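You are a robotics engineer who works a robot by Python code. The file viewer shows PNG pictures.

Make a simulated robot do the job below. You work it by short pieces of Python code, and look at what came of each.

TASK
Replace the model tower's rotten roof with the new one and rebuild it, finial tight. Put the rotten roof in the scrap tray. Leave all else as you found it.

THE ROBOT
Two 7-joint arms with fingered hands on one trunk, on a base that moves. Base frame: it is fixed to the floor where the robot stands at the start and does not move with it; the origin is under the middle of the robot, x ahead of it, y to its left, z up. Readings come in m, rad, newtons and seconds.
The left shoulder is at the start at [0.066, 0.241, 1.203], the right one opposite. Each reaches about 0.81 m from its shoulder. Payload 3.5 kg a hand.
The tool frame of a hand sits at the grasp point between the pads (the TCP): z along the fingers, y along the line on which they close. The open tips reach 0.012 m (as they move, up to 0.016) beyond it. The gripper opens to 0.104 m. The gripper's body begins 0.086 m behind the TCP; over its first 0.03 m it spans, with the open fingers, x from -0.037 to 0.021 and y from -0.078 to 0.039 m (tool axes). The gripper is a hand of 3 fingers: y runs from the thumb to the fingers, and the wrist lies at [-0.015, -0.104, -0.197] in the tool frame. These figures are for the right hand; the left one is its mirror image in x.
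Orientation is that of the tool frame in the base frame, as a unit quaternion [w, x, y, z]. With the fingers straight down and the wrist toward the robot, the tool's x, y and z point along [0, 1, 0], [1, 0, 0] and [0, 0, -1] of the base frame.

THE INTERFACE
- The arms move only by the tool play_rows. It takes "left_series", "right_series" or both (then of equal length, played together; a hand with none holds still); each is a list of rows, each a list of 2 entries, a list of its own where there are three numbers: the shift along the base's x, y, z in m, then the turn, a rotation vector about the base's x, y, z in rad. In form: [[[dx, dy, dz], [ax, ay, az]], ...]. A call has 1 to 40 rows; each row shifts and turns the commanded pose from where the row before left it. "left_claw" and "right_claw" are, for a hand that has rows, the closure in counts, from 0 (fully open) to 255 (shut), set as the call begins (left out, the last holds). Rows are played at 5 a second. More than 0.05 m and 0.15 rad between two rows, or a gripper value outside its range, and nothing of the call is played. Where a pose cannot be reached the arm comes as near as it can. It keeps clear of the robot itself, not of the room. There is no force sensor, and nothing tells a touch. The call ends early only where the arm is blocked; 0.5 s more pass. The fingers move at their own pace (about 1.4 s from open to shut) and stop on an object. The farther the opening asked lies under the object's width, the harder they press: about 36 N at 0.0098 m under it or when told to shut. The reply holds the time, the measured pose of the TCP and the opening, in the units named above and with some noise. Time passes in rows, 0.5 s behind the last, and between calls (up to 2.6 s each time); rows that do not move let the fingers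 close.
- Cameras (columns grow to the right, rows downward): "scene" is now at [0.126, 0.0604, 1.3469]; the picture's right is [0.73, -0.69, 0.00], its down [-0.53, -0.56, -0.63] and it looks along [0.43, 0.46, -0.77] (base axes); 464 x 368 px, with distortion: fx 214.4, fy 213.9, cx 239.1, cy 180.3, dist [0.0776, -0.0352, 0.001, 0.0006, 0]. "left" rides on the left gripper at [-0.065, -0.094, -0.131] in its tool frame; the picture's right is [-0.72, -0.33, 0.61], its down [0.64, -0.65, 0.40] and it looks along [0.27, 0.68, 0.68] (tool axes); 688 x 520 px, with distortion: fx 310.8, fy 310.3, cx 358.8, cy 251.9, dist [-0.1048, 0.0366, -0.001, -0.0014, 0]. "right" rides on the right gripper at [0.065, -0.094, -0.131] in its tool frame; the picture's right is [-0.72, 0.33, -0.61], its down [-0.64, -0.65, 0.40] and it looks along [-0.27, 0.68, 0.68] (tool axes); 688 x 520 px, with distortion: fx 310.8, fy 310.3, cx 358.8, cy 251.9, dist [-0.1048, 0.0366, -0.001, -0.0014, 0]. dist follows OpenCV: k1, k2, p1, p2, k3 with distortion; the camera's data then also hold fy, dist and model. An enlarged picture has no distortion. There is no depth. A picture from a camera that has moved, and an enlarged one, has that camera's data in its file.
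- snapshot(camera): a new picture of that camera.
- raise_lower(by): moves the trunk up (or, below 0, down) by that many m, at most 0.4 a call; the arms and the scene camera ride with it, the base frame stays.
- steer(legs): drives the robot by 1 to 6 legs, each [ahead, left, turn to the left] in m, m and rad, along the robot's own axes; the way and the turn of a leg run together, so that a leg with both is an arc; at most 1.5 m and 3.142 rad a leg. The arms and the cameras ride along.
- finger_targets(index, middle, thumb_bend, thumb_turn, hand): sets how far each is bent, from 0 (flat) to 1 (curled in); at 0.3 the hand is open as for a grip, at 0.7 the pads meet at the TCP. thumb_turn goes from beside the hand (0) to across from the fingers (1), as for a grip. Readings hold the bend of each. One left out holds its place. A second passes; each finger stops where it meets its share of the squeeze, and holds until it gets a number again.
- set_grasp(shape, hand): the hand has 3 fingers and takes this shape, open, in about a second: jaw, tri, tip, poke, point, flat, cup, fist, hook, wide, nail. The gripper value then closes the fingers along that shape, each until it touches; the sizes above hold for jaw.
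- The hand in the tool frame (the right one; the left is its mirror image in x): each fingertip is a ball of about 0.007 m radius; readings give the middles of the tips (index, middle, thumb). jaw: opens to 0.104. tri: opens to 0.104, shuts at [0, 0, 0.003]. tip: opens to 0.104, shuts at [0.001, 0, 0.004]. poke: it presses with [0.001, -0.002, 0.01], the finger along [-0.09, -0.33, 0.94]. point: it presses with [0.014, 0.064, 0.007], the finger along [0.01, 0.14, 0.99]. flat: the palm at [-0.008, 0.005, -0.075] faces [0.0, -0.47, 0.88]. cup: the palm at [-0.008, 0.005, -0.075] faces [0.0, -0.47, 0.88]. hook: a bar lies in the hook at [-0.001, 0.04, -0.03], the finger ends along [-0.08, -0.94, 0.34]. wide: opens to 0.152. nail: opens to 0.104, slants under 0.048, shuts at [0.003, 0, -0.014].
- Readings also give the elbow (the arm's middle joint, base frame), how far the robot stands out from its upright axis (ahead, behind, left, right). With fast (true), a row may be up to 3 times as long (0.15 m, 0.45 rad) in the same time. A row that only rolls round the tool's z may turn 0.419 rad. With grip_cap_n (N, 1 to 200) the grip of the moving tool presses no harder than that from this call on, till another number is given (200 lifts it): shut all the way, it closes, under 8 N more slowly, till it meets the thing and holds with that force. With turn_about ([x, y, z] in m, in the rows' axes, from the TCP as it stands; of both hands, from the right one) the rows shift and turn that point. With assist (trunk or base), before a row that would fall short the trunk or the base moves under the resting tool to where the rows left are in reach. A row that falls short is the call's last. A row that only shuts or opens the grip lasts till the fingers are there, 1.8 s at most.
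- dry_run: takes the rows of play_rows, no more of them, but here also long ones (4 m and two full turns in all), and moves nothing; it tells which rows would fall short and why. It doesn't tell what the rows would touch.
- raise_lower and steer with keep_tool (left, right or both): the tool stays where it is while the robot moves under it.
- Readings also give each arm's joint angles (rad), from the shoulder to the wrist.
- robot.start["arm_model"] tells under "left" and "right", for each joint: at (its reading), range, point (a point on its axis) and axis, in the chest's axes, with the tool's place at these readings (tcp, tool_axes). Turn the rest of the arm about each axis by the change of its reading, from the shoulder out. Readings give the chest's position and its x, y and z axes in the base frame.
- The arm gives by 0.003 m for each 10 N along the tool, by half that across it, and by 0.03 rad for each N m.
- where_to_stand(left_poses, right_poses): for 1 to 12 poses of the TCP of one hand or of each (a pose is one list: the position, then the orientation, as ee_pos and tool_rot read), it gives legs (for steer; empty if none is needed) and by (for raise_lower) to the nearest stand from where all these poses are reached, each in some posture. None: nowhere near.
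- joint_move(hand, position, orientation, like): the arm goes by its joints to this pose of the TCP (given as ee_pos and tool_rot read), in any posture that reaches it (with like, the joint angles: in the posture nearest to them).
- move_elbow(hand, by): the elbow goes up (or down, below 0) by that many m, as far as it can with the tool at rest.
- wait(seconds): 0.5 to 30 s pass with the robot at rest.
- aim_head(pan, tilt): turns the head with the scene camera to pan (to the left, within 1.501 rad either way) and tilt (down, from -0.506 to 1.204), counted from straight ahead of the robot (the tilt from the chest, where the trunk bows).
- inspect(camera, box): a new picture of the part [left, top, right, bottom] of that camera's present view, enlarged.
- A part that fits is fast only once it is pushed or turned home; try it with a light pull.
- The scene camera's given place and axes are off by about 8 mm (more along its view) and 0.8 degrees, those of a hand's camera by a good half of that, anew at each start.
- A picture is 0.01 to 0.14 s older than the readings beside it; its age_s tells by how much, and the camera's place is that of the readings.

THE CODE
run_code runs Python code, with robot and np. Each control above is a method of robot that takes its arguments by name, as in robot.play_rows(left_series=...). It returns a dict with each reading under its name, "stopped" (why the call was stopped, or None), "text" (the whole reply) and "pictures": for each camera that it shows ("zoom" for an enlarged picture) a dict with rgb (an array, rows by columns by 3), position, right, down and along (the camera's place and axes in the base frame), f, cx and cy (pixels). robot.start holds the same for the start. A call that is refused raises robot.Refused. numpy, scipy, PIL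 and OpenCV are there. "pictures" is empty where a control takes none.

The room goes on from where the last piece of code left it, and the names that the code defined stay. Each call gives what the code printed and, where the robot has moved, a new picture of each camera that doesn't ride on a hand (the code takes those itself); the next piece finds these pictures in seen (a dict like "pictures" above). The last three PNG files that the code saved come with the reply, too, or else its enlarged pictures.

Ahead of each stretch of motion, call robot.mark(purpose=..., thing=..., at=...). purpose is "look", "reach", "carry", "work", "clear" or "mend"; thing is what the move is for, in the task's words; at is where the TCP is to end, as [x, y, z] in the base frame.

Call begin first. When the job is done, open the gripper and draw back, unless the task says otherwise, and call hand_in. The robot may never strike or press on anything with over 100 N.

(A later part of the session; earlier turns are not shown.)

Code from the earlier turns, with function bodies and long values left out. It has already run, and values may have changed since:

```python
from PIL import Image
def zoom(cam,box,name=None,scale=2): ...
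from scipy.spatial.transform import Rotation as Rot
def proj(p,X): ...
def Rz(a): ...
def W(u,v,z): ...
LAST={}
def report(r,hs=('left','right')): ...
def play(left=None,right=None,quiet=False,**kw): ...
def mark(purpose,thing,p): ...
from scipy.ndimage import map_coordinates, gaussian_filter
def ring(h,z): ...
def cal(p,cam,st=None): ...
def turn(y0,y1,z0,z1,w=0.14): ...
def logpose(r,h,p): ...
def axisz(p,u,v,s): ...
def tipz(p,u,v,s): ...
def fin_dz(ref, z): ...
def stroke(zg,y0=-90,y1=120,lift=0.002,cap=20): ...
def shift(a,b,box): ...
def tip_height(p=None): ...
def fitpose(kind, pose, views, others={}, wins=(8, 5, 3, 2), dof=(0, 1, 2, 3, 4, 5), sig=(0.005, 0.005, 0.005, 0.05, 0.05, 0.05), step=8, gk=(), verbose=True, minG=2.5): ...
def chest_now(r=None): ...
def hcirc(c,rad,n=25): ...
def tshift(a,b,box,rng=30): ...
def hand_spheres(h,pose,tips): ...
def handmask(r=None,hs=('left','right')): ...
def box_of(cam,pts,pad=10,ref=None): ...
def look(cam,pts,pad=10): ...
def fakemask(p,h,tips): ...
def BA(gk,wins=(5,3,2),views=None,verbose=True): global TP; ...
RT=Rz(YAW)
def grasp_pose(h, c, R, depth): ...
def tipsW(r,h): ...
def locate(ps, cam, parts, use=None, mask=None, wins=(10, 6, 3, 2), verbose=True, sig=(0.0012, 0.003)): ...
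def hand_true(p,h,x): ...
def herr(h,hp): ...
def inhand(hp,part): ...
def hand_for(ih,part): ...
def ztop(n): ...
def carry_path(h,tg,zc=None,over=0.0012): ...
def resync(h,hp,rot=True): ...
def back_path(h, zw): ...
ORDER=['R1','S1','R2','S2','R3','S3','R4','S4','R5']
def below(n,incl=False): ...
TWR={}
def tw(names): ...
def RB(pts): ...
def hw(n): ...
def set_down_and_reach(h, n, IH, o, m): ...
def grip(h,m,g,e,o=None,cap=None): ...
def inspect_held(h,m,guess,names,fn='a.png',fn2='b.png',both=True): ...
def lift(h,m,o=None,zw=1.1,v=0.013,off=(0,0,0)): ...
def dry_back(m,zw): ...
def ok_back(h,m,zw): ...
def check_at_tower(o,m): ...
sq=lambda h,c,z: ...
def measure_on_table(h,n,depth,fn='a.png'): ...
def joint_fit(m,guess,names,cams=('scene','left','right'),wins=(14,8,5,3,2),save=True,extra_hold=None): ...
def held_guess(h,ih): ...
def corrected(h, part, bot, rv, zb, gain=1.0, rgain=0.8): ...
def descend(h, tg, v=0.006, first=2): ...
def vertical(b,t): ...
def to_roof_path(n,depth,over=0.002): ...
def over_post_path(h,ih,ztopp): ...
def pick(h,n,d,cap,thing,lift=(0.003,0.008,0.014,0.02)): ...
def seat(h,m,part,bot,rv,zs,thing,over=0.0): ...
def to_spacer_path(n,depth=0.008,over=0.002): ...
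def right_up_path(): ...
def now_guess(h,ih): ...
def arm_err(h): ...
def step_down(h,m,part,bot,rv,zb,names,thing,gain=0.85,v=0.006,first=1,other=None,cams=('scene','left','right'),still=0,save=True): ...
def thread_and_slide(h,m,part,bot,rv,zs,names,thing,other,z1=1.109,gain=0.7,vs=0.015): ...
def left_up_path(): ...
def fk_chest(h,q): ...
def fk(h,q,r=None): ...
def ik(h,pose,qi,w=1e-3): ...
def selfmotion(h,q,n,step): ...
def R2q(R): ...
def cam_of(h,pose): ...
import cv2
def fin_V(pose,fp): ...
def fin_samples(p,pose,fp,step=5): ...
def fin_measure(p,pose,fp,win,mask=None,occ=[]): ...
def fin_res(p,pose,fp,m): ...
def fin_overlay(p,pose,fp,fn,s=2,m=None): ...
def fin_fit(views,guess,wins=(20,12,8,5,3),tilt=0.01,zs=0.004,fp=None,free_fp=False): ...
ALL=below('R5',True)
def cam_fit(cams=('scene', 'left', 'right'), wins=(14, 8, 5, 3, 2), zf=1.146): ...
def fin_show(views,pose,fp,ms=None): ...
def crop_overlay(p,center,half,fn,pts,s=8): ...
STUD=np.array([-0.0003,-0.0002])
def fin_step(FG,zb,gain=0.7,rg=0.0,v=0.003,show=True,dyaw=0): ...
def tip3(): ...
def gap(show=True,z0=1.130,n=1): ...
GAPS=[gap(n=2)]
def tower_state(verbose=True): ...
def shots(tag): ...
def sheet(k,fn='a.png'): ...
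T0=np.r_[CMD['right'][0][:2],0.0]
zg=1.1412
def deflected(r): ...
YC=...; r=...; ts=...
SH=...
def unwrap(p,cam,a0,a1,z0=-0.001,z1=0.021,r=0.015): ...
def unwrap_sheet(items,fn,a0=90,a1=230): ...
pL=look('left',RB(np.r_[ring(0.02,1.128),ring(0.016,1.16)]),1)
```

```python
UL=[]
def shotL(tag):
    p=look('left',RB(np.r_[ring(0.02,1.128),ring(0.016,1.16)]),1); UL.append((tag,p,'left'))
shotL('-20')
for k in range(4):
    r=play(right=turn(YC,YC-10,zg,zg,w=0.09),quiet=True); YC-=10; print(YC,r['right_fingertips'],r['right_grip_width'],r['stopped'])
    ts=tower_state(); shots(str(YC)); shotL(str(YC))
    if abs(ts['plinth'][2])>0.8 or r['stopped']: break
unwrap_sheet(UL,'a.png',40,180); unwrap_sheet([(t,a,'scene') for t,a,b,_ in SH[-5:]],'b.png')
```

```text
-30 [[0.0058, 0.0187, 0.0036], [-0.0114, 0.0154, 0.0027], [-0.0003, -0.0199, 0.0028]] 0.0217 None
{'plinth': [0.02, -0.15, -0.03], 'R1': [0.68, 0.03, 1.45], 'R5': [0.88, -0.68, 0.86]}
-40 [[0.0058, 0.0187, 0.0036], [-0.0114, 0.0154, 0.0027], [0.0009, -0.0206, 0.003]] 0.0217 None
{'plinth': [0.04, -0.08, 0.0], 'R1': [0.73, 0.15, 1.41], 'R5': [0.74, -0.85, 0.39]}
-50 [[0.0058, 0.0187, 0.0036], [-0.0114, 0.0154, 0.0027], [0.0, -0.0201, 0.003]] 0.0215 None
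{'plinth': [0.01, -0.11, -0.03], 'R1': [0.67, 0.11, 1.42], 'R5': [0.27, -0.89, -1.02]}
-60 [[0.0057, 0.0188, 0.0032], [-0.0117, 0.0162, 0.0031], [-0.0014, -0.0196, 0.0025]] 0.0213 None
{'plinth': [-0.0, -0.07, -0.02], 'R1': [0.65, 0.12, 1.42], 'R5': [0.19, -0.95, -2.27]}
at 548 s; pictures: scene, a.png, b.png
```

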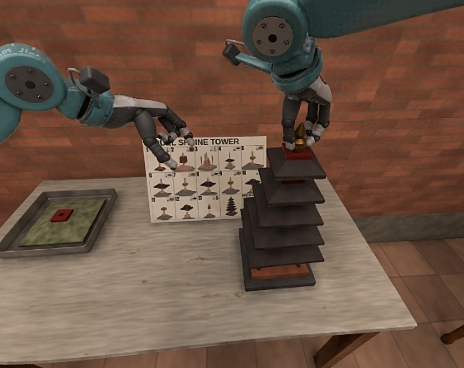

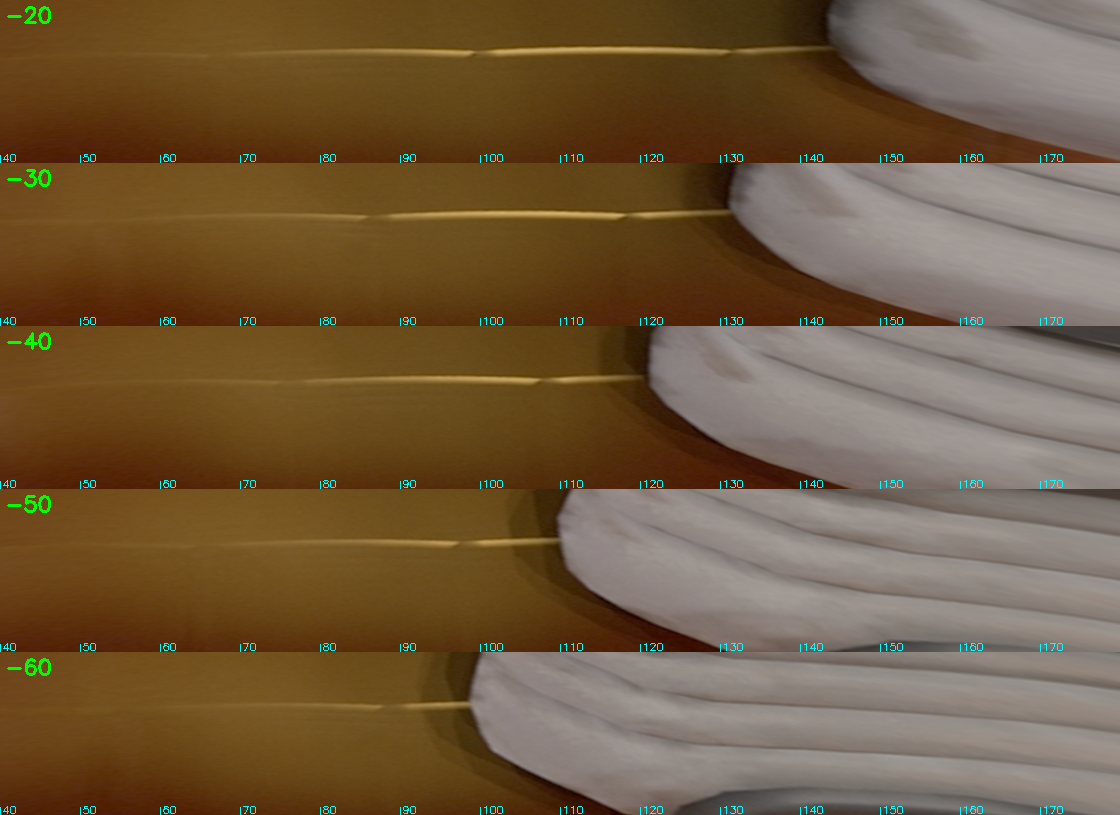

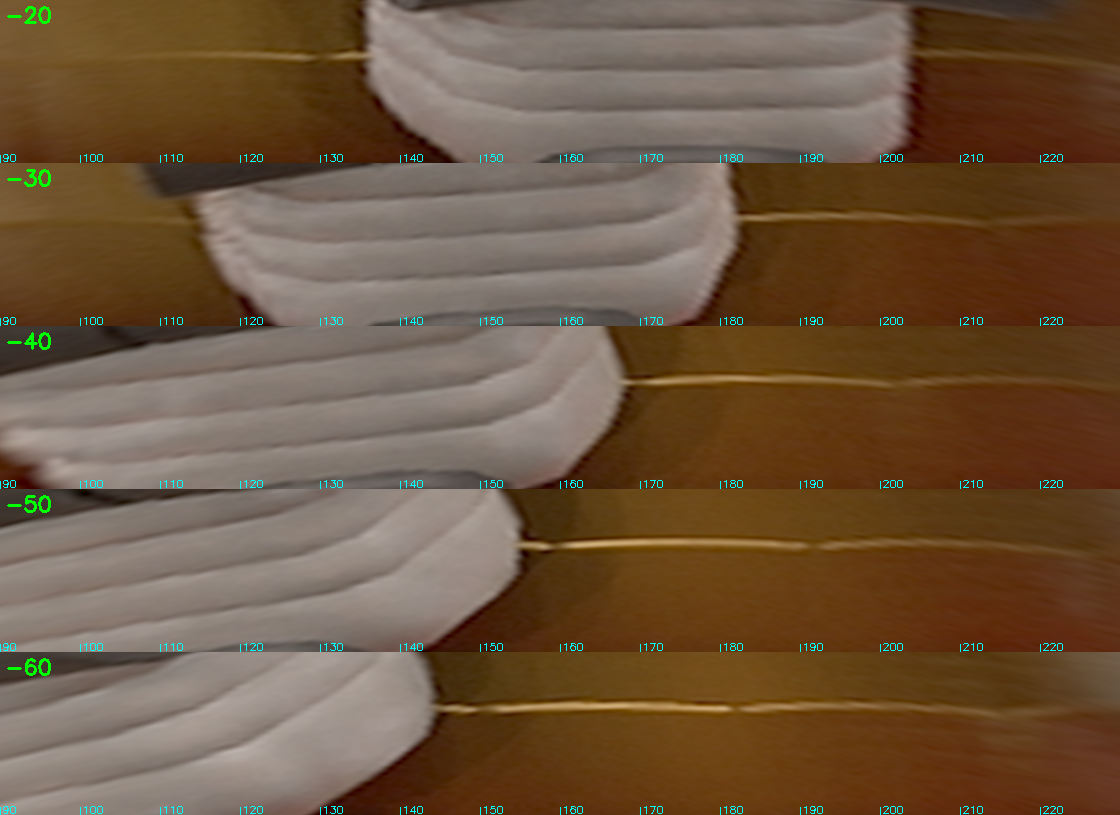

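```python
def roof_yaws():
    P_=tw(ALL); hm=handmask(); out={}
    for k in ('R2','R3','R4'):
        p=look('scene',RB(np.r_[ring(hw(k)+0.008,ztop(k)-0.04),ring(0.03,ztop(k))]),3); pc=cal(p,'scene')
        ps=fitpose(k,P_[k],[(pc,hm)],others=P_,wins=(14,8,5,3,2),dof=(0,1,5),sig=(.005,.005,.005,.05,.05,.1),verbose=False)
        out[k]=round(float(np.degrees(Rot.from_matrix(RT.T@ps[1]).as_rotvec()[2])),2)
    return out
def upd_R5(ts): TWR['R5']=(TWR['R5'][0],RT@Rz(np.radians(ts['R5'][2])))
upd_R5(ts); print(roof_yaws())
for k in range(3):
    r=play(right=turn(YC,YC-10,zg,zg,w=0.09),quiet=True); YC-=10; print(YC,r['right_fingertips'],r['right_grip_width'],r['stopped'])
    ts=tower_state(); upd_R5(ts); print(roof_yaws()); shots(str(YC))
    if abs(ts['plinth'][2])>0.8 or r['stopped']: break
unwrap_sheet([(t,a,'scene') for t,a,b,_ in SH[-5:]],'b.png')
p=look('scene',RB(np.r_[ring(0.11,0.72),ring(0.06,1.19)]),3); Image.fromarray(p['rgb']).resize((p['rgb'].shape[1]*2,p['rgb'].shape[0]*2),Image.LANCZOS).save('a.png')
```

```text
{'R2': 0.36, 'R3': -0.81, 'R4': -0.13}
-70 [[0.0057, 0.0188, 0.0032], [-0.0117, 0.0162, 0.0031], [-0.0014, -0.0196, 0.0025]] 0.0213 None
{'plinth': [0.11, 0.02, -0.02], 'R1': [0.78, 0.21, 1.42], 'R5': [0.26, -0.72, -2.44]}
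{'R2': 0.33, 'R3': -0.91, 'R4': -0.23}
-80 [[0.0057, 0.0188, 0.0032], [-0.0117, 0.0148, 0.0031], [-0.0003, -0.0202, 0.0025]] 0.0213 None
{'plinth': [0.06, -0.11, -0.02], 'R1': [0.75, 0.09, 1.4], 'R5': [0.16, -0.89, -2.66]}
{'R2': 0.27, 'R3': -1.03, 'R4': -0.4}
-90 [[0.0057, 0.0188, 0.0032], [-0.0117, 0.0148, 0.0031], [-0.001, -0.0195, 0.003]] 0.0213 None
{'plinth': [-0.01, -0.02, -0.05], 'R1': [0.68, 0.14, 1.39], 'R5': [0.06, -0.77, -2.82]}
{'R2': 0.05, 'R3': -1.14, 'R4': -0.54}
at 551 s; pictures: scene, b.png, a.png
```

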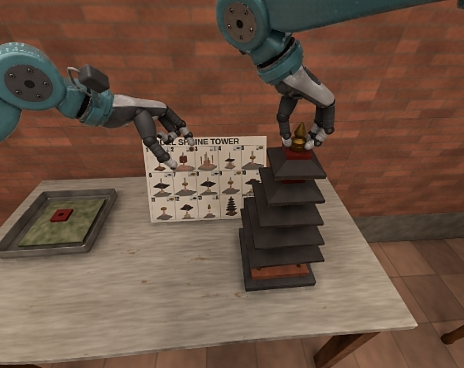

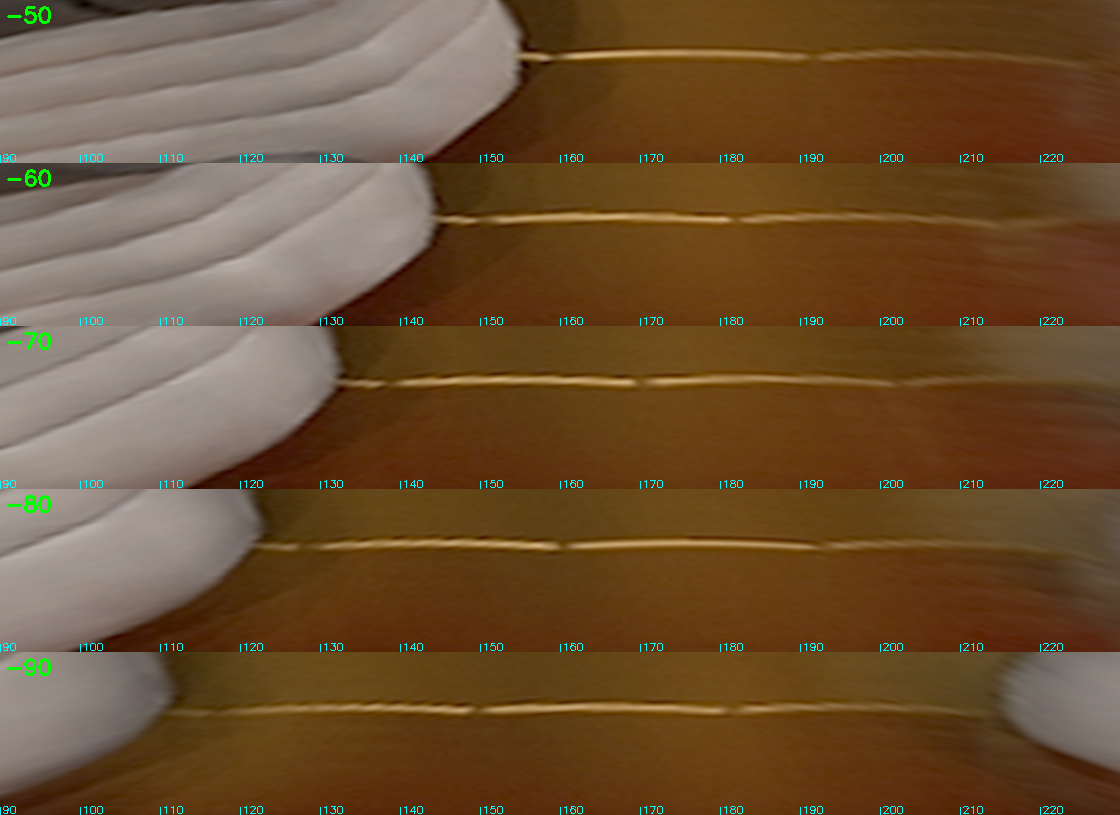

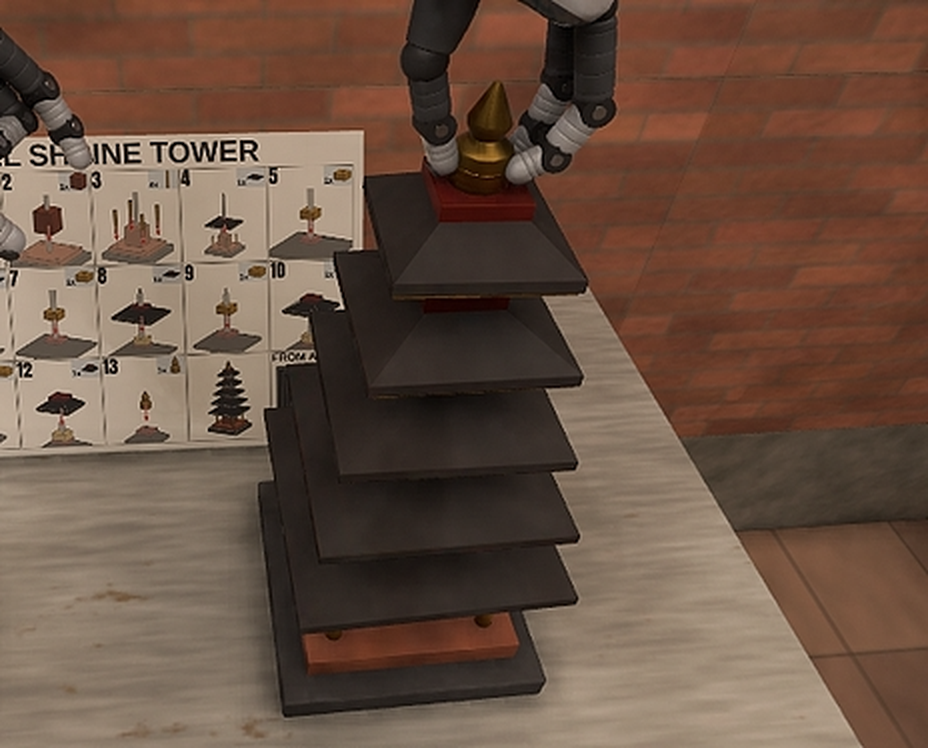

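```python
mark('work','finial',W(0,0,zg))
r=stroke(zg,120,108,0.0,30); YC=108; print(YC,r['right_fingertips'])
ts=tower_state(); upd_R5(ts); shots(str(YC))
for k in range(4):
    if abs(ts['plinth'][2])>0.8 or r['stopped']: break
    r=play(right=turn(YC,YC-12,zg,zg,w=0.11),quiet=True); YC-=12; print(YC,r['right_fingertips'],r['right_grip_width'],r['stopped'])
    ts=tower_state(); upd_R5(ts); print(roof_yaws()); shots(str(YC))
unwrap_sheet([(t,a,'scene') for t,a,b,_ in SH[-6:]],'b.png')
```

```text
grip 0.0258
right uvz [ 0.0004 -0.0006  1.1454] err mm [ 0.4 -0.6  4.2] rot err deg [0.11 0.11 0.14] w 0.0224 q [1.981, 0.632, -1.581, 1.281, 2.349, -1.536, -1.159]
108 [[0.0064, 0.0181, 0.0046], [-0.0109, 0.0175, 0.0026], [-0.0007, -0.0196, 0.0024]]
{'plinth': [0.11, 0.06, -0.04], 'R1': [0.76, 0.26, 1.37], 'R5': [0.08, -0.71, -3.05]}
96 [[0.0064, 0.0181, 0.0046], [-0.0109, 0.0175, 0.0026], [0.0001, -0.0201, 0.003]] 0.0221 None
{'plinth': [0.12, -0.04, -0.02], 'R1': [0.79, 0.13, 1.36], 'R5': [0.01, -0.81, -3.3]}
{'R2': -0.05, 'R3': -1.41, 'R4': -0.96}
84 [[0.0064, 0.0181, 0.0046], [-0.0109, 0.0175, 0.0026], [0.0001, -0.0201, 0.003]] 0.0219 None
{'plinth': [0.08, -0.08, -0.05], 'R1': [0.76, 0.1, 1.37], 'R5': [-0.0, -0.72, -3.52]}
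{'R2': 0.0, 'R3': -1.57, 'R4': -1.16}
72 [[0.0064, 0.0181, 0.0046], [-0.0122, 0.0167, 0.0033], [0.0001, -0.0201, 0.003]] 0.0213 None
{'plinth': [0.09, -0.09, -0.02], 'R1': [0.75, 0.07, 1.36], 'R5': [-0.07, -0.69, -3.74]}
{'R2': -0.06, 'R3': -1.74, 'R4': -1.38}
60 [[0.0064, 0.0181, 0.0046], [-0.0122, 0.0167, 0.0033], [0.0001, -0.0201, 0.003]] 0.0212 None
{'plinth': [0.11, -0.12, -0.04], 'R1': [0.75, 0.07, 1.36], 'R5': [0.09, -0.79, -4.05]}
{'R2': -0.12, 'R3': -1.88, 'R4': -1.59}
at 564 s; pictures: scene, b.png
```

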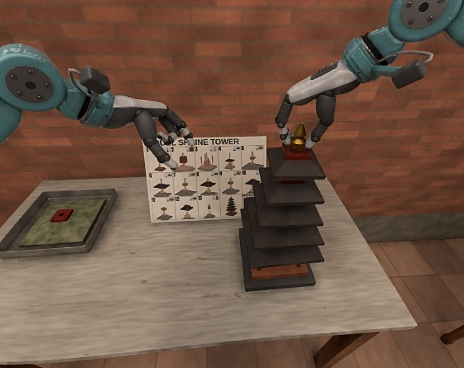

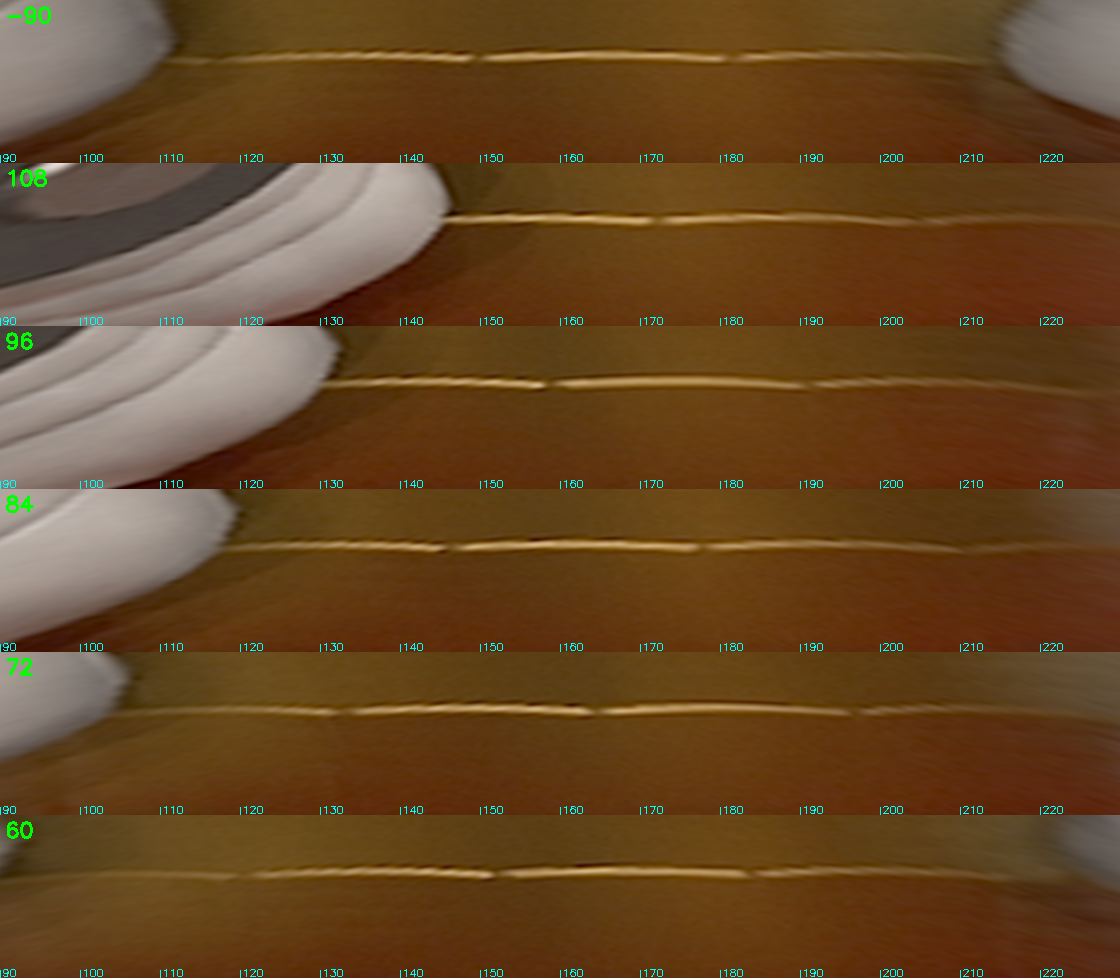

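```python
UL=[]; shotL(str(YC))
for k in range(4):
    if abs(ts['plinth'][2])>0.8 or r['stopped']: break
    r=play(right=turn(YC,YC-12,zg,zg,w=0.11),quiet=True); YC-=12; print(YC,r['right_fingertips'],r['right_grip_width'],r['stopped'])
    ts=tower_state(); upd_R5(ts); print(roof_yaws()); shots(str(YC))
report(r,['right'])
unwrap_sheet([(t,a,'scene') for t,a,b,_ in SH[-5:]],'b.png')
GAPS.append(gap(z0=1.128,show=False)); print('tip',tip3())
```

```text
48 [[0.0059, 0.0176, 0.0025], [-0.0122, 0.0167, 0.0033], [0.0001, -0.0201, 0.003]] 0.0212 None
{'plinth': [0.14, -0.18, -0.01], 'R1': [0.76, 0.02, 1.34], 'R5': [-0.03, -0.73, -4.29]}
{'R2': -0.09, 'R3': -2.03, 'R4': -1.81}
36 [[0.0059, 0.0176, 0.0025], [-0.0122, 0.0167, 0.0033], [-0.0008, -0.0202, 0.003]] 0.0212 None
{'plinth': [0.09, -0.05, -0.04], 'R1': [0.73, 0.1, 1.34], 'R5': [-0.09, -0.56, -4.5]}
{'R2': -0.23, 'R3': -2.22, 'R4': -2.03}
24 [[0.0059, 0.0175, 0.004], [-0.0118, 0.0166, 0.0043], [-0.0011, -0.0192, 0.0014]] 0.0212 None
{'plinth': [0.05, -0.04, -0.05], 'R1': [0.68, 0.11, 1.29], 'R5': [-0.2, -0.51, -4.66]}
{'R2': -0.45, 'R3': -2.27, 'R4': -2.15}
12 [[0.006, 0.0179, 0.0024], [-0.0118, 0.0166, 0.0043], [-0.0011, -0.0192, 0.0014]] 0.021 None
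{'plinth': [0.1, -0.05, -0.02], 'R1': [0.73, 0.09, 1.3], 'R5': [-0.26, -0.51, -4.67]}
{'R2': -0.23, 'R3': -2.32, 'R4': -2.17}
right uvz [ 0.0004 -0.0001  1.1452] err mm [ 0.4 -0.1  4. ] rot err deg [ 0.06 -0.41  0.29] w 0.021 q [2.47, 0.742, -2.047, 1.993, 1.546, -1.058, 1.051]
   scene [-0.  -0.1  0.4] 349 0.42;   left [ 0.2 -0.2  0.6] 349 0.3;   right [1.6 1.1 1.2] 464 0.54;
finial bottom [0.     0.0002 1.1278] lean deg [ 1.39 -0.95] sd [0.04 0.05 0.04 1.96 1.25] n [(37, 0.42), (60, 0.39), (35, 0.24)] 
gap mm [-0.24]
tip 1.1954000000000367
at 569 s; pictures: scene, b.png
```

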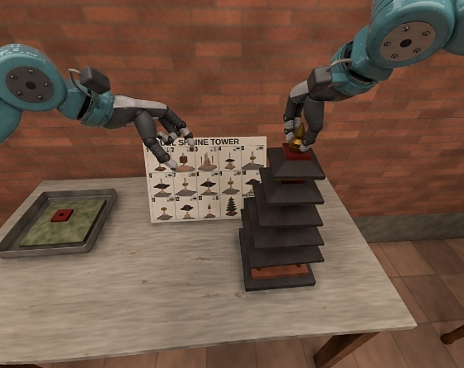

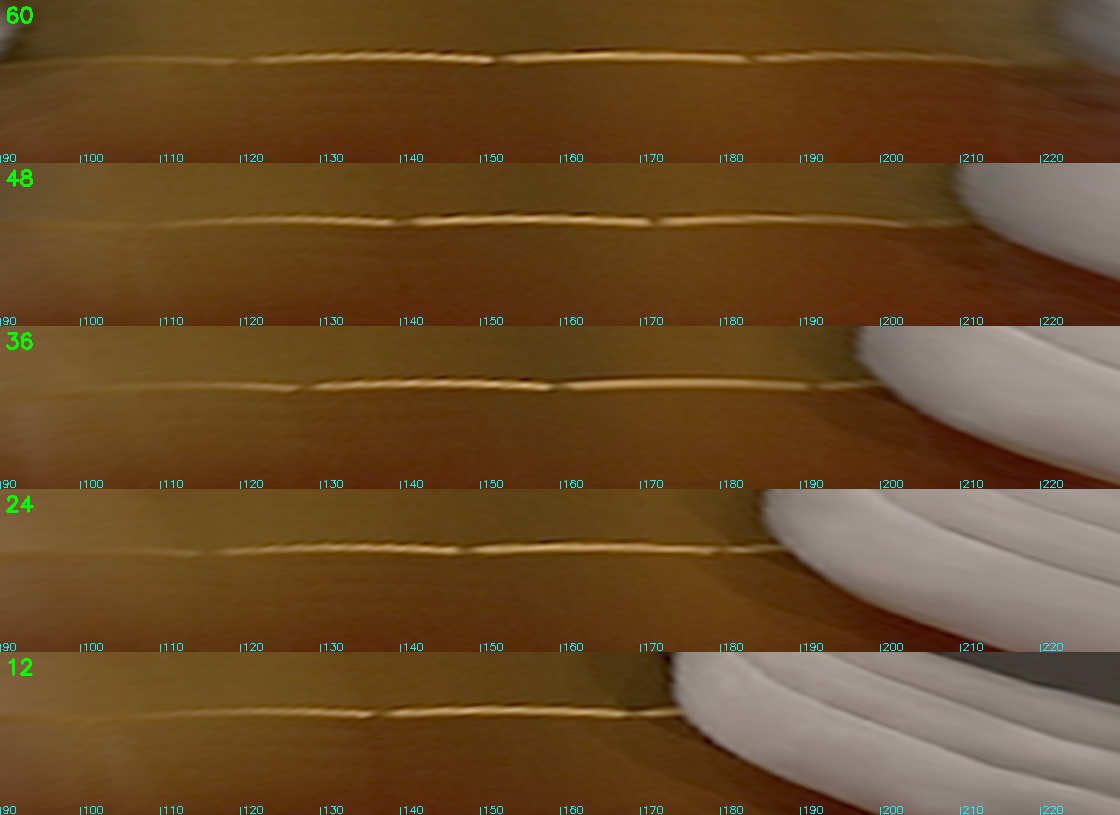

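```python
UL=[]; shotL(str(YC))
for k in range(4):
    if abs(ts['plinth'][2])>0.8 or r['stopped']: break
    r=play(right=turn(YC,YC-12,zg,zg,w=0.11),quiet=True); YC-=12; print(YC,r['right_fingertips'],r['right_grip_width'],r['stopped'])
    ts=tower_state(); upd_R5(ts); print(roof_yaws()); shots(str(YC)); shotL(str(YC))
report(r,['right'])
unwrap_sheet(UL,'a.png',40,180)
```

```text
0 [[0.006, 0.0179, 0.0024], [-0.0118, 0.0166, 0.0043], [-0.0009, -0.0202, 0.003]] 0.0209 None
{'plinth': [0.11, -0.05, -0.06], 'R1': [0.72, 0.18, 1.28], 'R5': [-0.26, -0.5, -4.77]}
{'R2': -0.27, 'R3': -2.33, 'R4': -2.2}
-12 [[0.006, 0.0179, 0.0024], [-0.0118, 0.0166, 0.0043], [-0.0009, -0.0202, 0.003]] 0.0203 None
{'plinth': [0.08, -0.13, -0.05], 'R1': [0.7, 0.08, 1.27], 'R5': [-0.27, -0.61, -4.85]}
{'R2': -0.29, 'R3': -2.35, 'R4': -2.23}
-24 [[0.006, 0.0179, 0.0024], [-0.0108, 0.0167, 0.0044], [-0.0009, -0.0202, 0.003]] 0.0203 None
{'plinth': [0.1, -0.18, -0.04], 'R1': [0.71, 0.02, 1.25], 'R5': [-0.28, -0.54, -4.89]}
{'R2': -0.34, 'R3': -2.37, 'R4': -2.26}
-36 [[0.0053, 0.0182, 0.0043], [-0.0108, 0.0167, 0.0044], [-0.0005, -0.0196, 0.0027]] 0.0203 None
{'plinth': [0.07, -0.09, -0.04], 'R1': [0.69, 0.01, 1.29], 'R5': [-0.37, -0.4, -5.0]}
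{'R2': -0.34, 'R3': -2.37, 'R4': -2.29}
right uvz [0.0006 0.0014 1.1452] err mm [0.6 1.4 4. ] rot err deg [ 0.22 -0.29  0.57] w 0.0203 q [2.534, 0.426, -2.122, 1.878, 1.627, -1.436, 1.892]
at 573 s; pictures: scene, a.png
```

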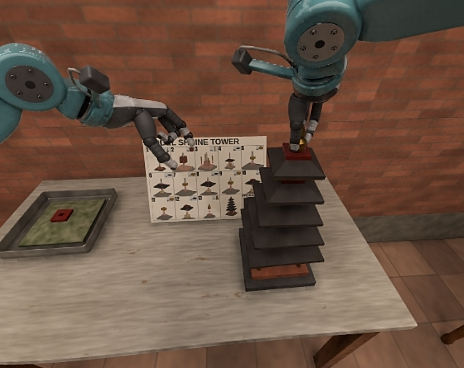

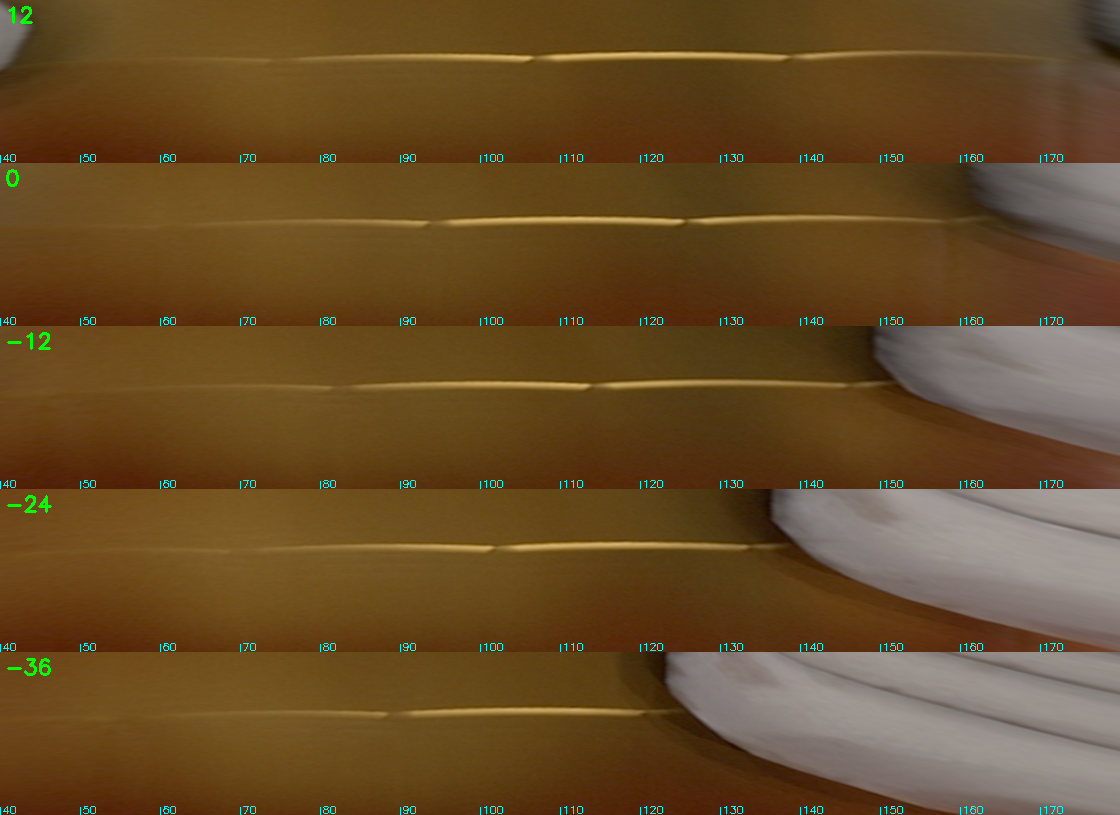

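```python
for dy in (14,14,13,13):
    if abs(ts['plinth'][2])>0.8 or r['stopped']: break
    r=play(right=turn(YC,YC-dy,zg,zg,w=0.125),quiet=True); YC-=dy; print(YC,r['right_fingertips'],r['right_grip_width'],r['stopped'])
    report(r,['right']); ts=tower_state(); upd_R5(ts); shots(str(YC)); shotL(str(YC))
unwrap_sheet([(t,a,'scene') for t,a,b,_ in SH[-5:]],'b.png')
GAPS.append(gap(z0=1.128,show=False)); print('tip',tip3())
```

```text
-50 [[0.0061, 0.0177, 0.003], [-0.0108, 0.0167, 0.0044], [-0.0011, -0.0203, 0.0024]] 0.0201 None
right uvz [0.0009 0.0016 1.1452] err mm [0.9 1.6 4. ] rot err deg [-0.11 -0.02  0.54] w 0.0201 q [2.525, 0.328, -2.149, 1.775, 1.726, -1.538, 2.054]
{'plinth': [0.14, -0.11, -0.05], 'R1': [0.74, 0.06, 1.25], 'R5': [-0.23, -0.44, -5.04]}
-64 [[0.0065, 0.0184, 0.0047], [-0.0108, 0.0167, 0.0044], [-0.0016, -0.0199, 0.0018]] 0.0201 None
right uvz [0.0012 0.0018 1.145 ] err mm [1.2 1.8 3.8] rot err deg [-0.24  0.1   0.33] w 0.0201 q [2.498, 0.246, -2.162, 1.655, 1.824, -1.651, 2.215]
{'plinth': [0.11, -0.09, -0.04], 'R1': [0.73, 0.08, 1.24], 'R5': [-0.31, -0.38, -5.1]}
-77 [[0.0065, 0.0184, 0.0047], [-0.0108, 0.0167, 0.0044], [-0.0009, -0.0203, 0.0016]] 0.02 None
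right uvz [0.0012 0.0018 1.145 ] err mm [1.2 1.8 3.8] rot err deg [-0.34  0.13  0.71] w 0.02 q [2.471, 0.175, -2.194, 1.536, 1.922, -1.728, 2.344]
{'plinth': [0.14, -0.01, -0.04], 'R1': [0.74, 0.09, 1.21], 'R5': [-0.51, -0.32, -5.25]}
-90 [[0.0065, 0.0184, 0.0047], [-0.0108, 0.0167, 0.0044], [-0.0009, -0.0203, 0.0016]] 0.02 None
right uvz [0.0011 0.0017 1.145 ] err mm [1.1 1.7 3.8] rot err deg [ 0.11 -0.02  0.45] w 0.02 q [2.431, 0.127, -2.211, 1.408, 2.016, -1.819, 2.48]
{'plinth': [0.21, -0.04, -0.03], 'R1': [0.79, 0.15, 1.22], 'R5': [-0.32, -0.34, -5.29]}
   scene [ 0.1 -0.2  0.4] 335 0.31;   left [ 0.  -0.5  0.4] 347 0.31;   right [ 0.4  0.5 -0.5] 568 0.5;
finial bottom [0.0001 0.0002 1.1281] lean deg [0.38 0.01] sd [0.06 0.09 0.06 2.62 3.42] n [(35, 0.33), (30, 0.38), (24, 0.76)] 
gap mm [0.]
tip 1.1829500000000104
at 578 s; pictures: scene, b.png
```

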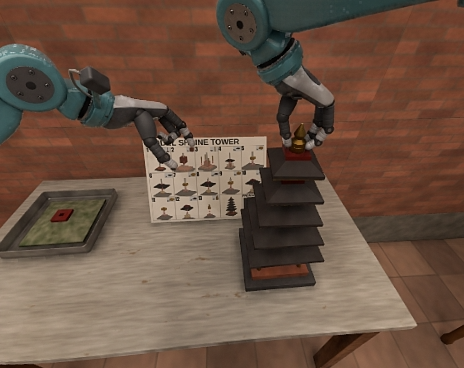

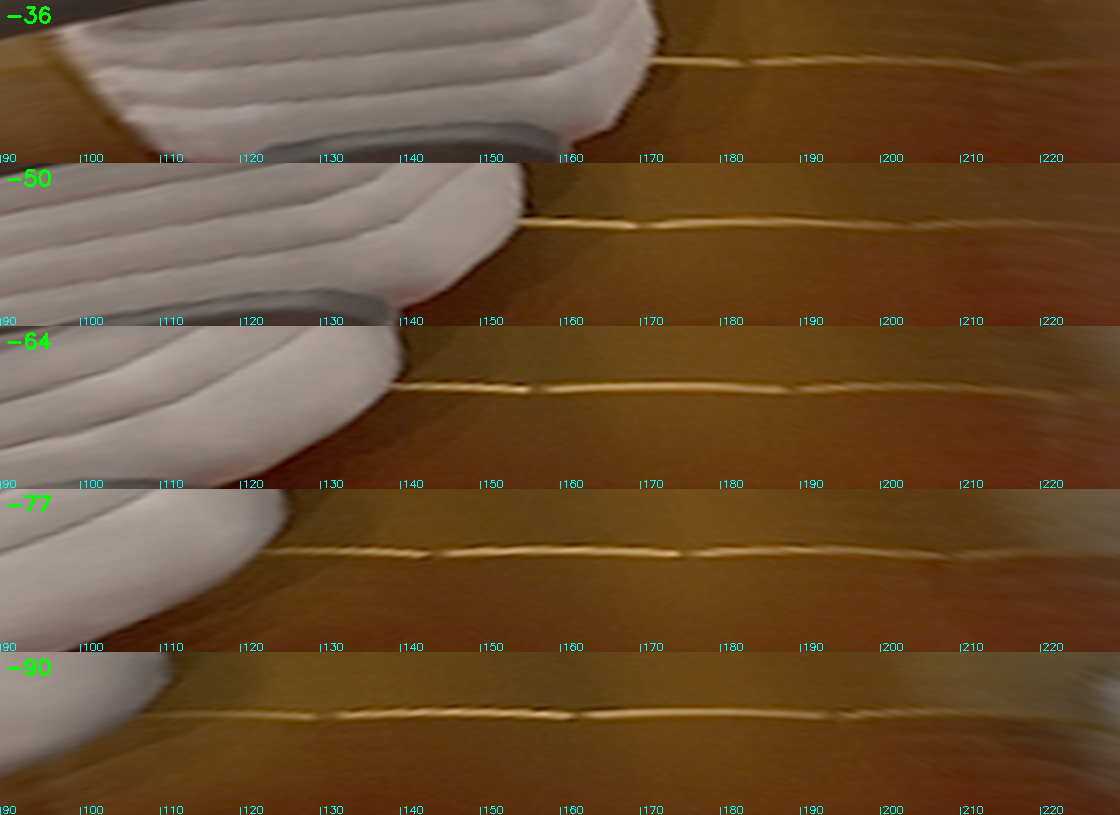

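```python
S90=[(t,a) for t,a,b,_ in SH if t in('before','-90')]; print(len(S90),S90[0][1]['rgb'].shape,S90[0][1]['f'])
pc=cal(S90[0][1],'scene'); sc=proj(pc,[W(0,0,1.18)])[0]-proj(pc,[W(0,0,1.179)])[0]; print('px per mm up',sc)
def line_y(p,x0,x1):
    g=p['rgb'][30:90,x0:x1].astype(float).sum(2); g=gaussian_filter(g,(0.7,0)); ys=[]
    for c in range(g.shape[1]):
        d=g[:,c]-gaussian_filter(g[:,c],4); k=d[3:-3].argmin()+3; ys.append(30+k+0.5*(d[k-1]-d[k+1])/(d[k-1]-2*d[k]+d[k+1]))
    return np.median(ys)
for t,a in S90:
    dt,cc=tshift(S90[0][1],a,(205,30,285,120),rng=15)
    print(t,'cone shift',dt.round(2),round(cc,3),'wall line',round(line_y(a,150,200),2),round(line_y(a,295,330),2))
ims=[np.clip(255*(cv2.resize(a['rgb'],None,fx=1.5,fy=1.5,interpolation=cv2.INTER_CUBIC)/255.)**0.65,0,255).astype(np.uint8) for t,a in S90]
Image.fromarray(np.vstack([np.hstack(ims[:2]),np.hstack(ims[2:4])])).save('a.png')
p=look('scene',RB(np.r_[ring(0.06,1.088),ring(0.03,1.13)]),3)
for k in ORDER[::2]:
    P_=tw(ALL); p=look('scene',RB(np.r_[ring(hw(k)+0.008,ztop(k)-0.04),ring(0.03,ztop(k))]),3); pc=cal(p,'scene')
    ps=fitpose(k,P_[k],[(pc,handmask())],others=P_,wins=(14,8,5,3,2),dof=(0,1,2,5),sig=(.001,.001,.005,.05,.05,.1))
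```

```text
4 (374, 464, 3) 2120.9
px per mm up [ 1.1125 -4.9742]
before cone shift [-0.01  0.02] 1.0 wall line 49.96 46.4
-90 cone shift [ 0.78 -1.56] 0.996 wall line 48.37 45.12
-90 cone shift [ 0.35 -0.04] 0.982 wall line 47.74 44.84
-90 cone shift [-1.93 12.09] 0.949 wall line 51.79 48.92
R1 uvz [ 0.0012 -0.0002  0.8806] rot [0.05 0.03 1.19] sd [0.32 0.14 0.63 1.08] [(178, 0.23)] {}
R2 uvz [-0.0001 -0.0013  0.9422] rot [ 0.11 -0.17 -0.4 ] sd [0.31 0.15 0.5  1.38] [(179, 0.47)] {}
R3 uvz [ 0.0005 -0.0006  1.0046] rot [-0.1  -0.06 -2.54] sd [0.31 0.14 0.41 1.36] [(182, 0.37)] {}
R4 uvz [-0.     -0.0007  1.0665] rot [-0.09 -0.02 -2.42] sd [0.28 0.12 0.3  1.38] [(228, 0.21)] {}
R5 uvz [-0.0001 -0.0005  1.1279] rot [ 0.    0.   -5.25] sd [0.28 0.14 0.23 1.46] [(284, 0.4)] {}
at 578 s; pictures: a.png
```

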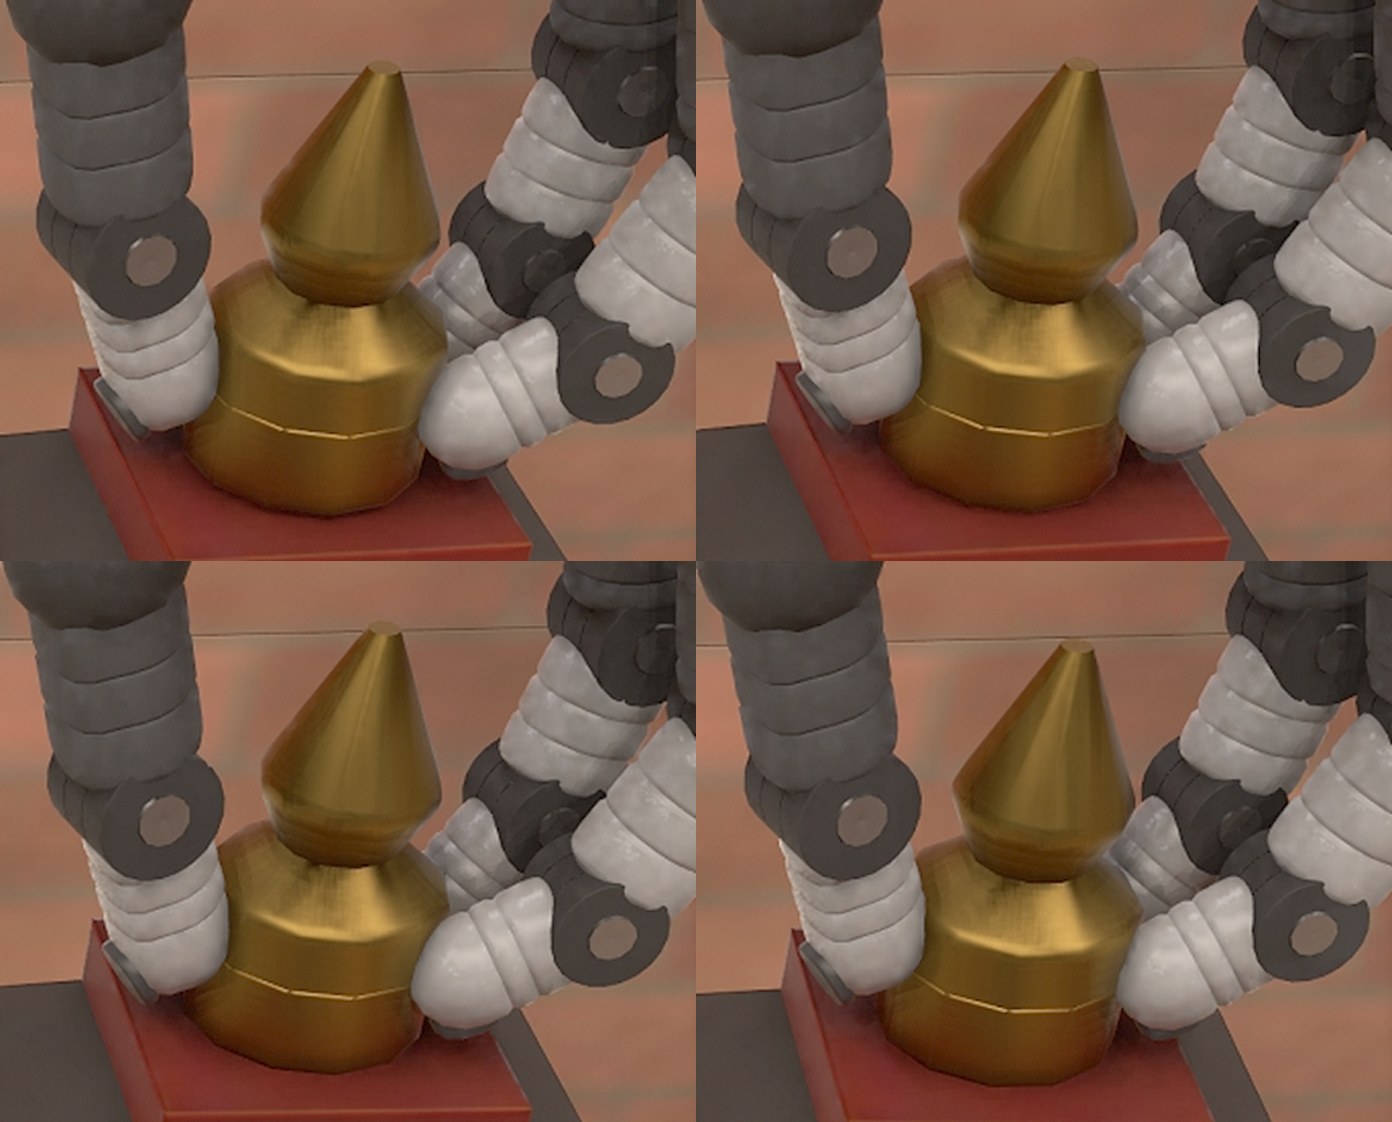

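```python
zg=1.1405
mark('work','finial',W(0,0,zg))
r=stroke(zg,120,106,0.0,30); YC=106; print(YC,r['right_fingertips'])
ts=tower_state(); upd_R5(ts); shots(str(YC))
for k in range(3):
    if abs(ts['plinth'][2])>0.8 or r['stopped']: break
    r=play(right=turn(YC,YC-14,zg,zg,w=0.125)); YC-=14; print(YC,r['right_fingertips'])
    ts=tower_state(); upd_R5(ts); shots(str(YC))
unwrap_sheet([(t,a,'scene') for t,a,b,_ in SH[-5:]],'b.png')
```

```text
grip 0.0224
right uvz [-0.0019 -0.0009  1.1441] err mm [-1.9 -0.9  3.6] rot err deg [ 0.11 -0.12  0.36] w 0.0204 q [1.995, 0.648, -1.604, 1.311, 2.354, -1.501, -1.134]
106 [[0.0069, 0.0172, 0.0031], [-0.0098, 0.0178, 0.0043], [-0.0042, -0.0206, 0.0025]]
{'plinth': [0.25, 0.01, -0.04], 'R1': [0.84, 0.17, 1.22], 'R5': [-0.22, -0.38, -5.05]}
right uvz [-0.0017 -0.0007  1.1438] err mm [-1.7 -0.7  3.3] rot err deg [0.03 0.23 0.78] w 0.0203 q [2.053, 0.724, -1.669, 1.443, 2.323, -1.332, -0.909]
92 [[0.0069, 0.0172, 0.0031], [-0.0123, 0.0165, 0.0046], [-0.0071, -0.0199, 0.0023]]
{'plinth': [0.15, -0.1, -0.03], 'R1': [0.72, 0.07, 1.17], 'R5': [-0.36, -0.29, -5.31]}
right uvz [-0.0016 -0.0006  1.144 ] err mm [-1.6 -0.6  3.5] rot err deg [ 0.33 -0.09  1.16] w 0.0208 q [2.096, 0.794, -1.703, 1.578, 2.227, -1.187, -0.641]
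78 [[0.0069, 0.0172, 0.0031], [-0.0123, 0.0165, 0.0046], [-0.001, -0.02, 0.002]]
{'plinth': [0.11, -0.22, -0.06], 'R1': [0.68, 0.05, 1.07], 'R5': [-0.38, -0.37, -5.44]}
right uvz [0.0005 0.0053 1.146 ] err mm [0.5 5.3 5.5] rot err deg [ 0.13 -0.3  -0.1 ] w 0.0071 q [2.208, 0.831, -1.813, 1.712, 2.103, -1.035, -0.297]
64 [[0.0037, 0.0042, 0.0008], [-0.01, 0.0055, 0.0028], [0.0146, 0.0109, -0.0081]]
{'plinth': [1.03, -2.44, -0.59], 'R1': [1.7, -3.9, 0.53], 'R5': [3.73, 2.19, -6.82]}
at 590 s; pictures: scene, b.png
```

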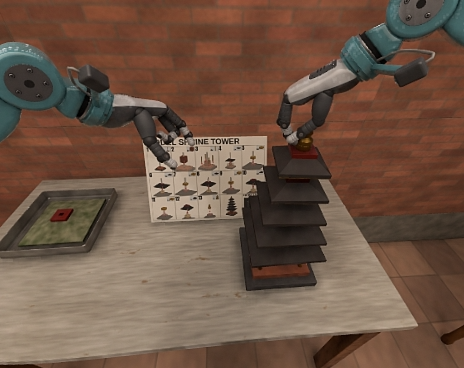

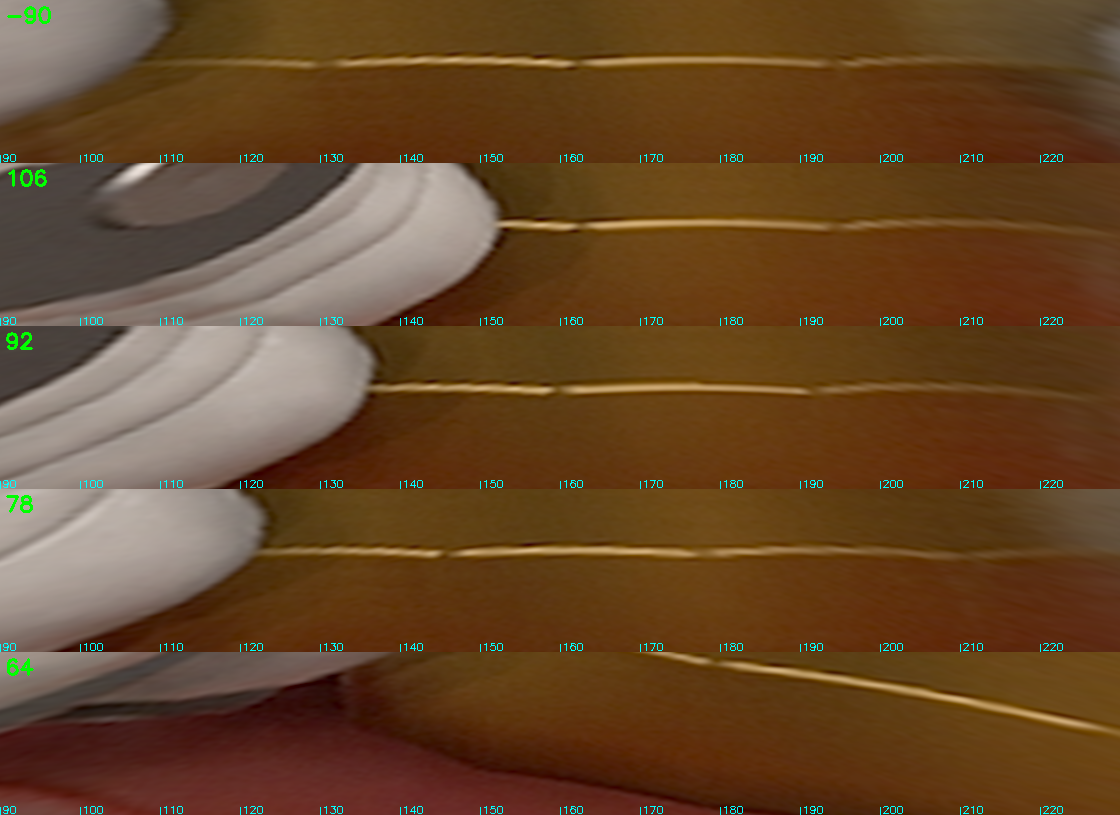

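```python
p=zoom('scene',[230,100,350,300]); Image.fromarray(p['rgb']).resize((p['rgb'].shape[1]*2,p['rgb'].shape[0]*2),Image.LANCZOS).save('a.png')
p=look('left',RB(np.r_[ring(0.06,1.08),ring(0.04,1.21)]),3); Image.fromarray(np.clip(255*(p['rgb']/255.)**0.7,0,255).astype(np.uint8)).resize((int(p['rgb'].shape[1]*1.5),int(p['rgb'].shape[0]*1.5)),Image.LANCZOS).save('b.png')
p=look('right',RB(np.r_[ring(0.06,1.08),ring(0.04,1.19)]),3); Image.fromarray(np.clip(255*(p['rgb']/255.)**0.7,0,255).astype(np.uint8)).resize((int(p['rgb'].shape[1]*1.5),int(p['rgb'].shape[0]*1.5)),Image.LANCZOS).save('c.png')
print(LAST['r']['text'])
```

```text
time: 590.0
left_ee_pos: [0.346, 0.6051, 1.1197]
left_tool_rot: [0.211, 0.688, 0.66, -0.216]
left_grip_width: 0.0675
left_shape: tip
left_bend: [0.44, 0.93, 0.44, 1.0]
left_fingertips: [[0.0005, 0.0401, 0.0041], [0.0091, -0.0039, -0.0472], [0.0003, -0.0417, 0.0026]]
left_joint angles: [1.401, 0.712, -0.932, 1.817, 1.44, -1.187, 0.862]
left_elbow: [0.0363, 0.8707, 1.1459]
right_ee_pos: [0.396, 0.3875, 1.146]
right_tool_rot: [0.002, 0.074, 0.997, 0.002]
right_grip_width: 0.0071
right_shape: jaw
right_bend: [0.72, 0.7, 0.75, 0.96]
right_fingertips: [[0.0037, 0.0042, 0.0008], [-0.01, 0.0055, 0.0028], [0.0146, 0.0109, -0.0081]]
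right_joint angles: [2.208, 0.831, -1.813, 1.712, 2.103, -1.035, -0.297]
right_elbow: [0.263, 0.038, 1.3085]
right joints allow a turn about the tool's z of: [3.491, -1.571]
trunk travel left (down, up): [-0.3, 0.454]
robot x, y, heading: [-0.1245, 0.3782, 0.315]
stands out: [0.58, 0.24, 0.498, 0.514]
chest position: [-0.082, 0.3939, 1.2045]
chest axes: [[0.9448, 0.3016, -0.1277], [-0.3042, 0.9526, -0.0014], [0.1212, 0.0401, 0.9918]]
head pan, tilt: [-0.099, 0.719]
at 590 s; pictures: a.png, b.png, c.png
```

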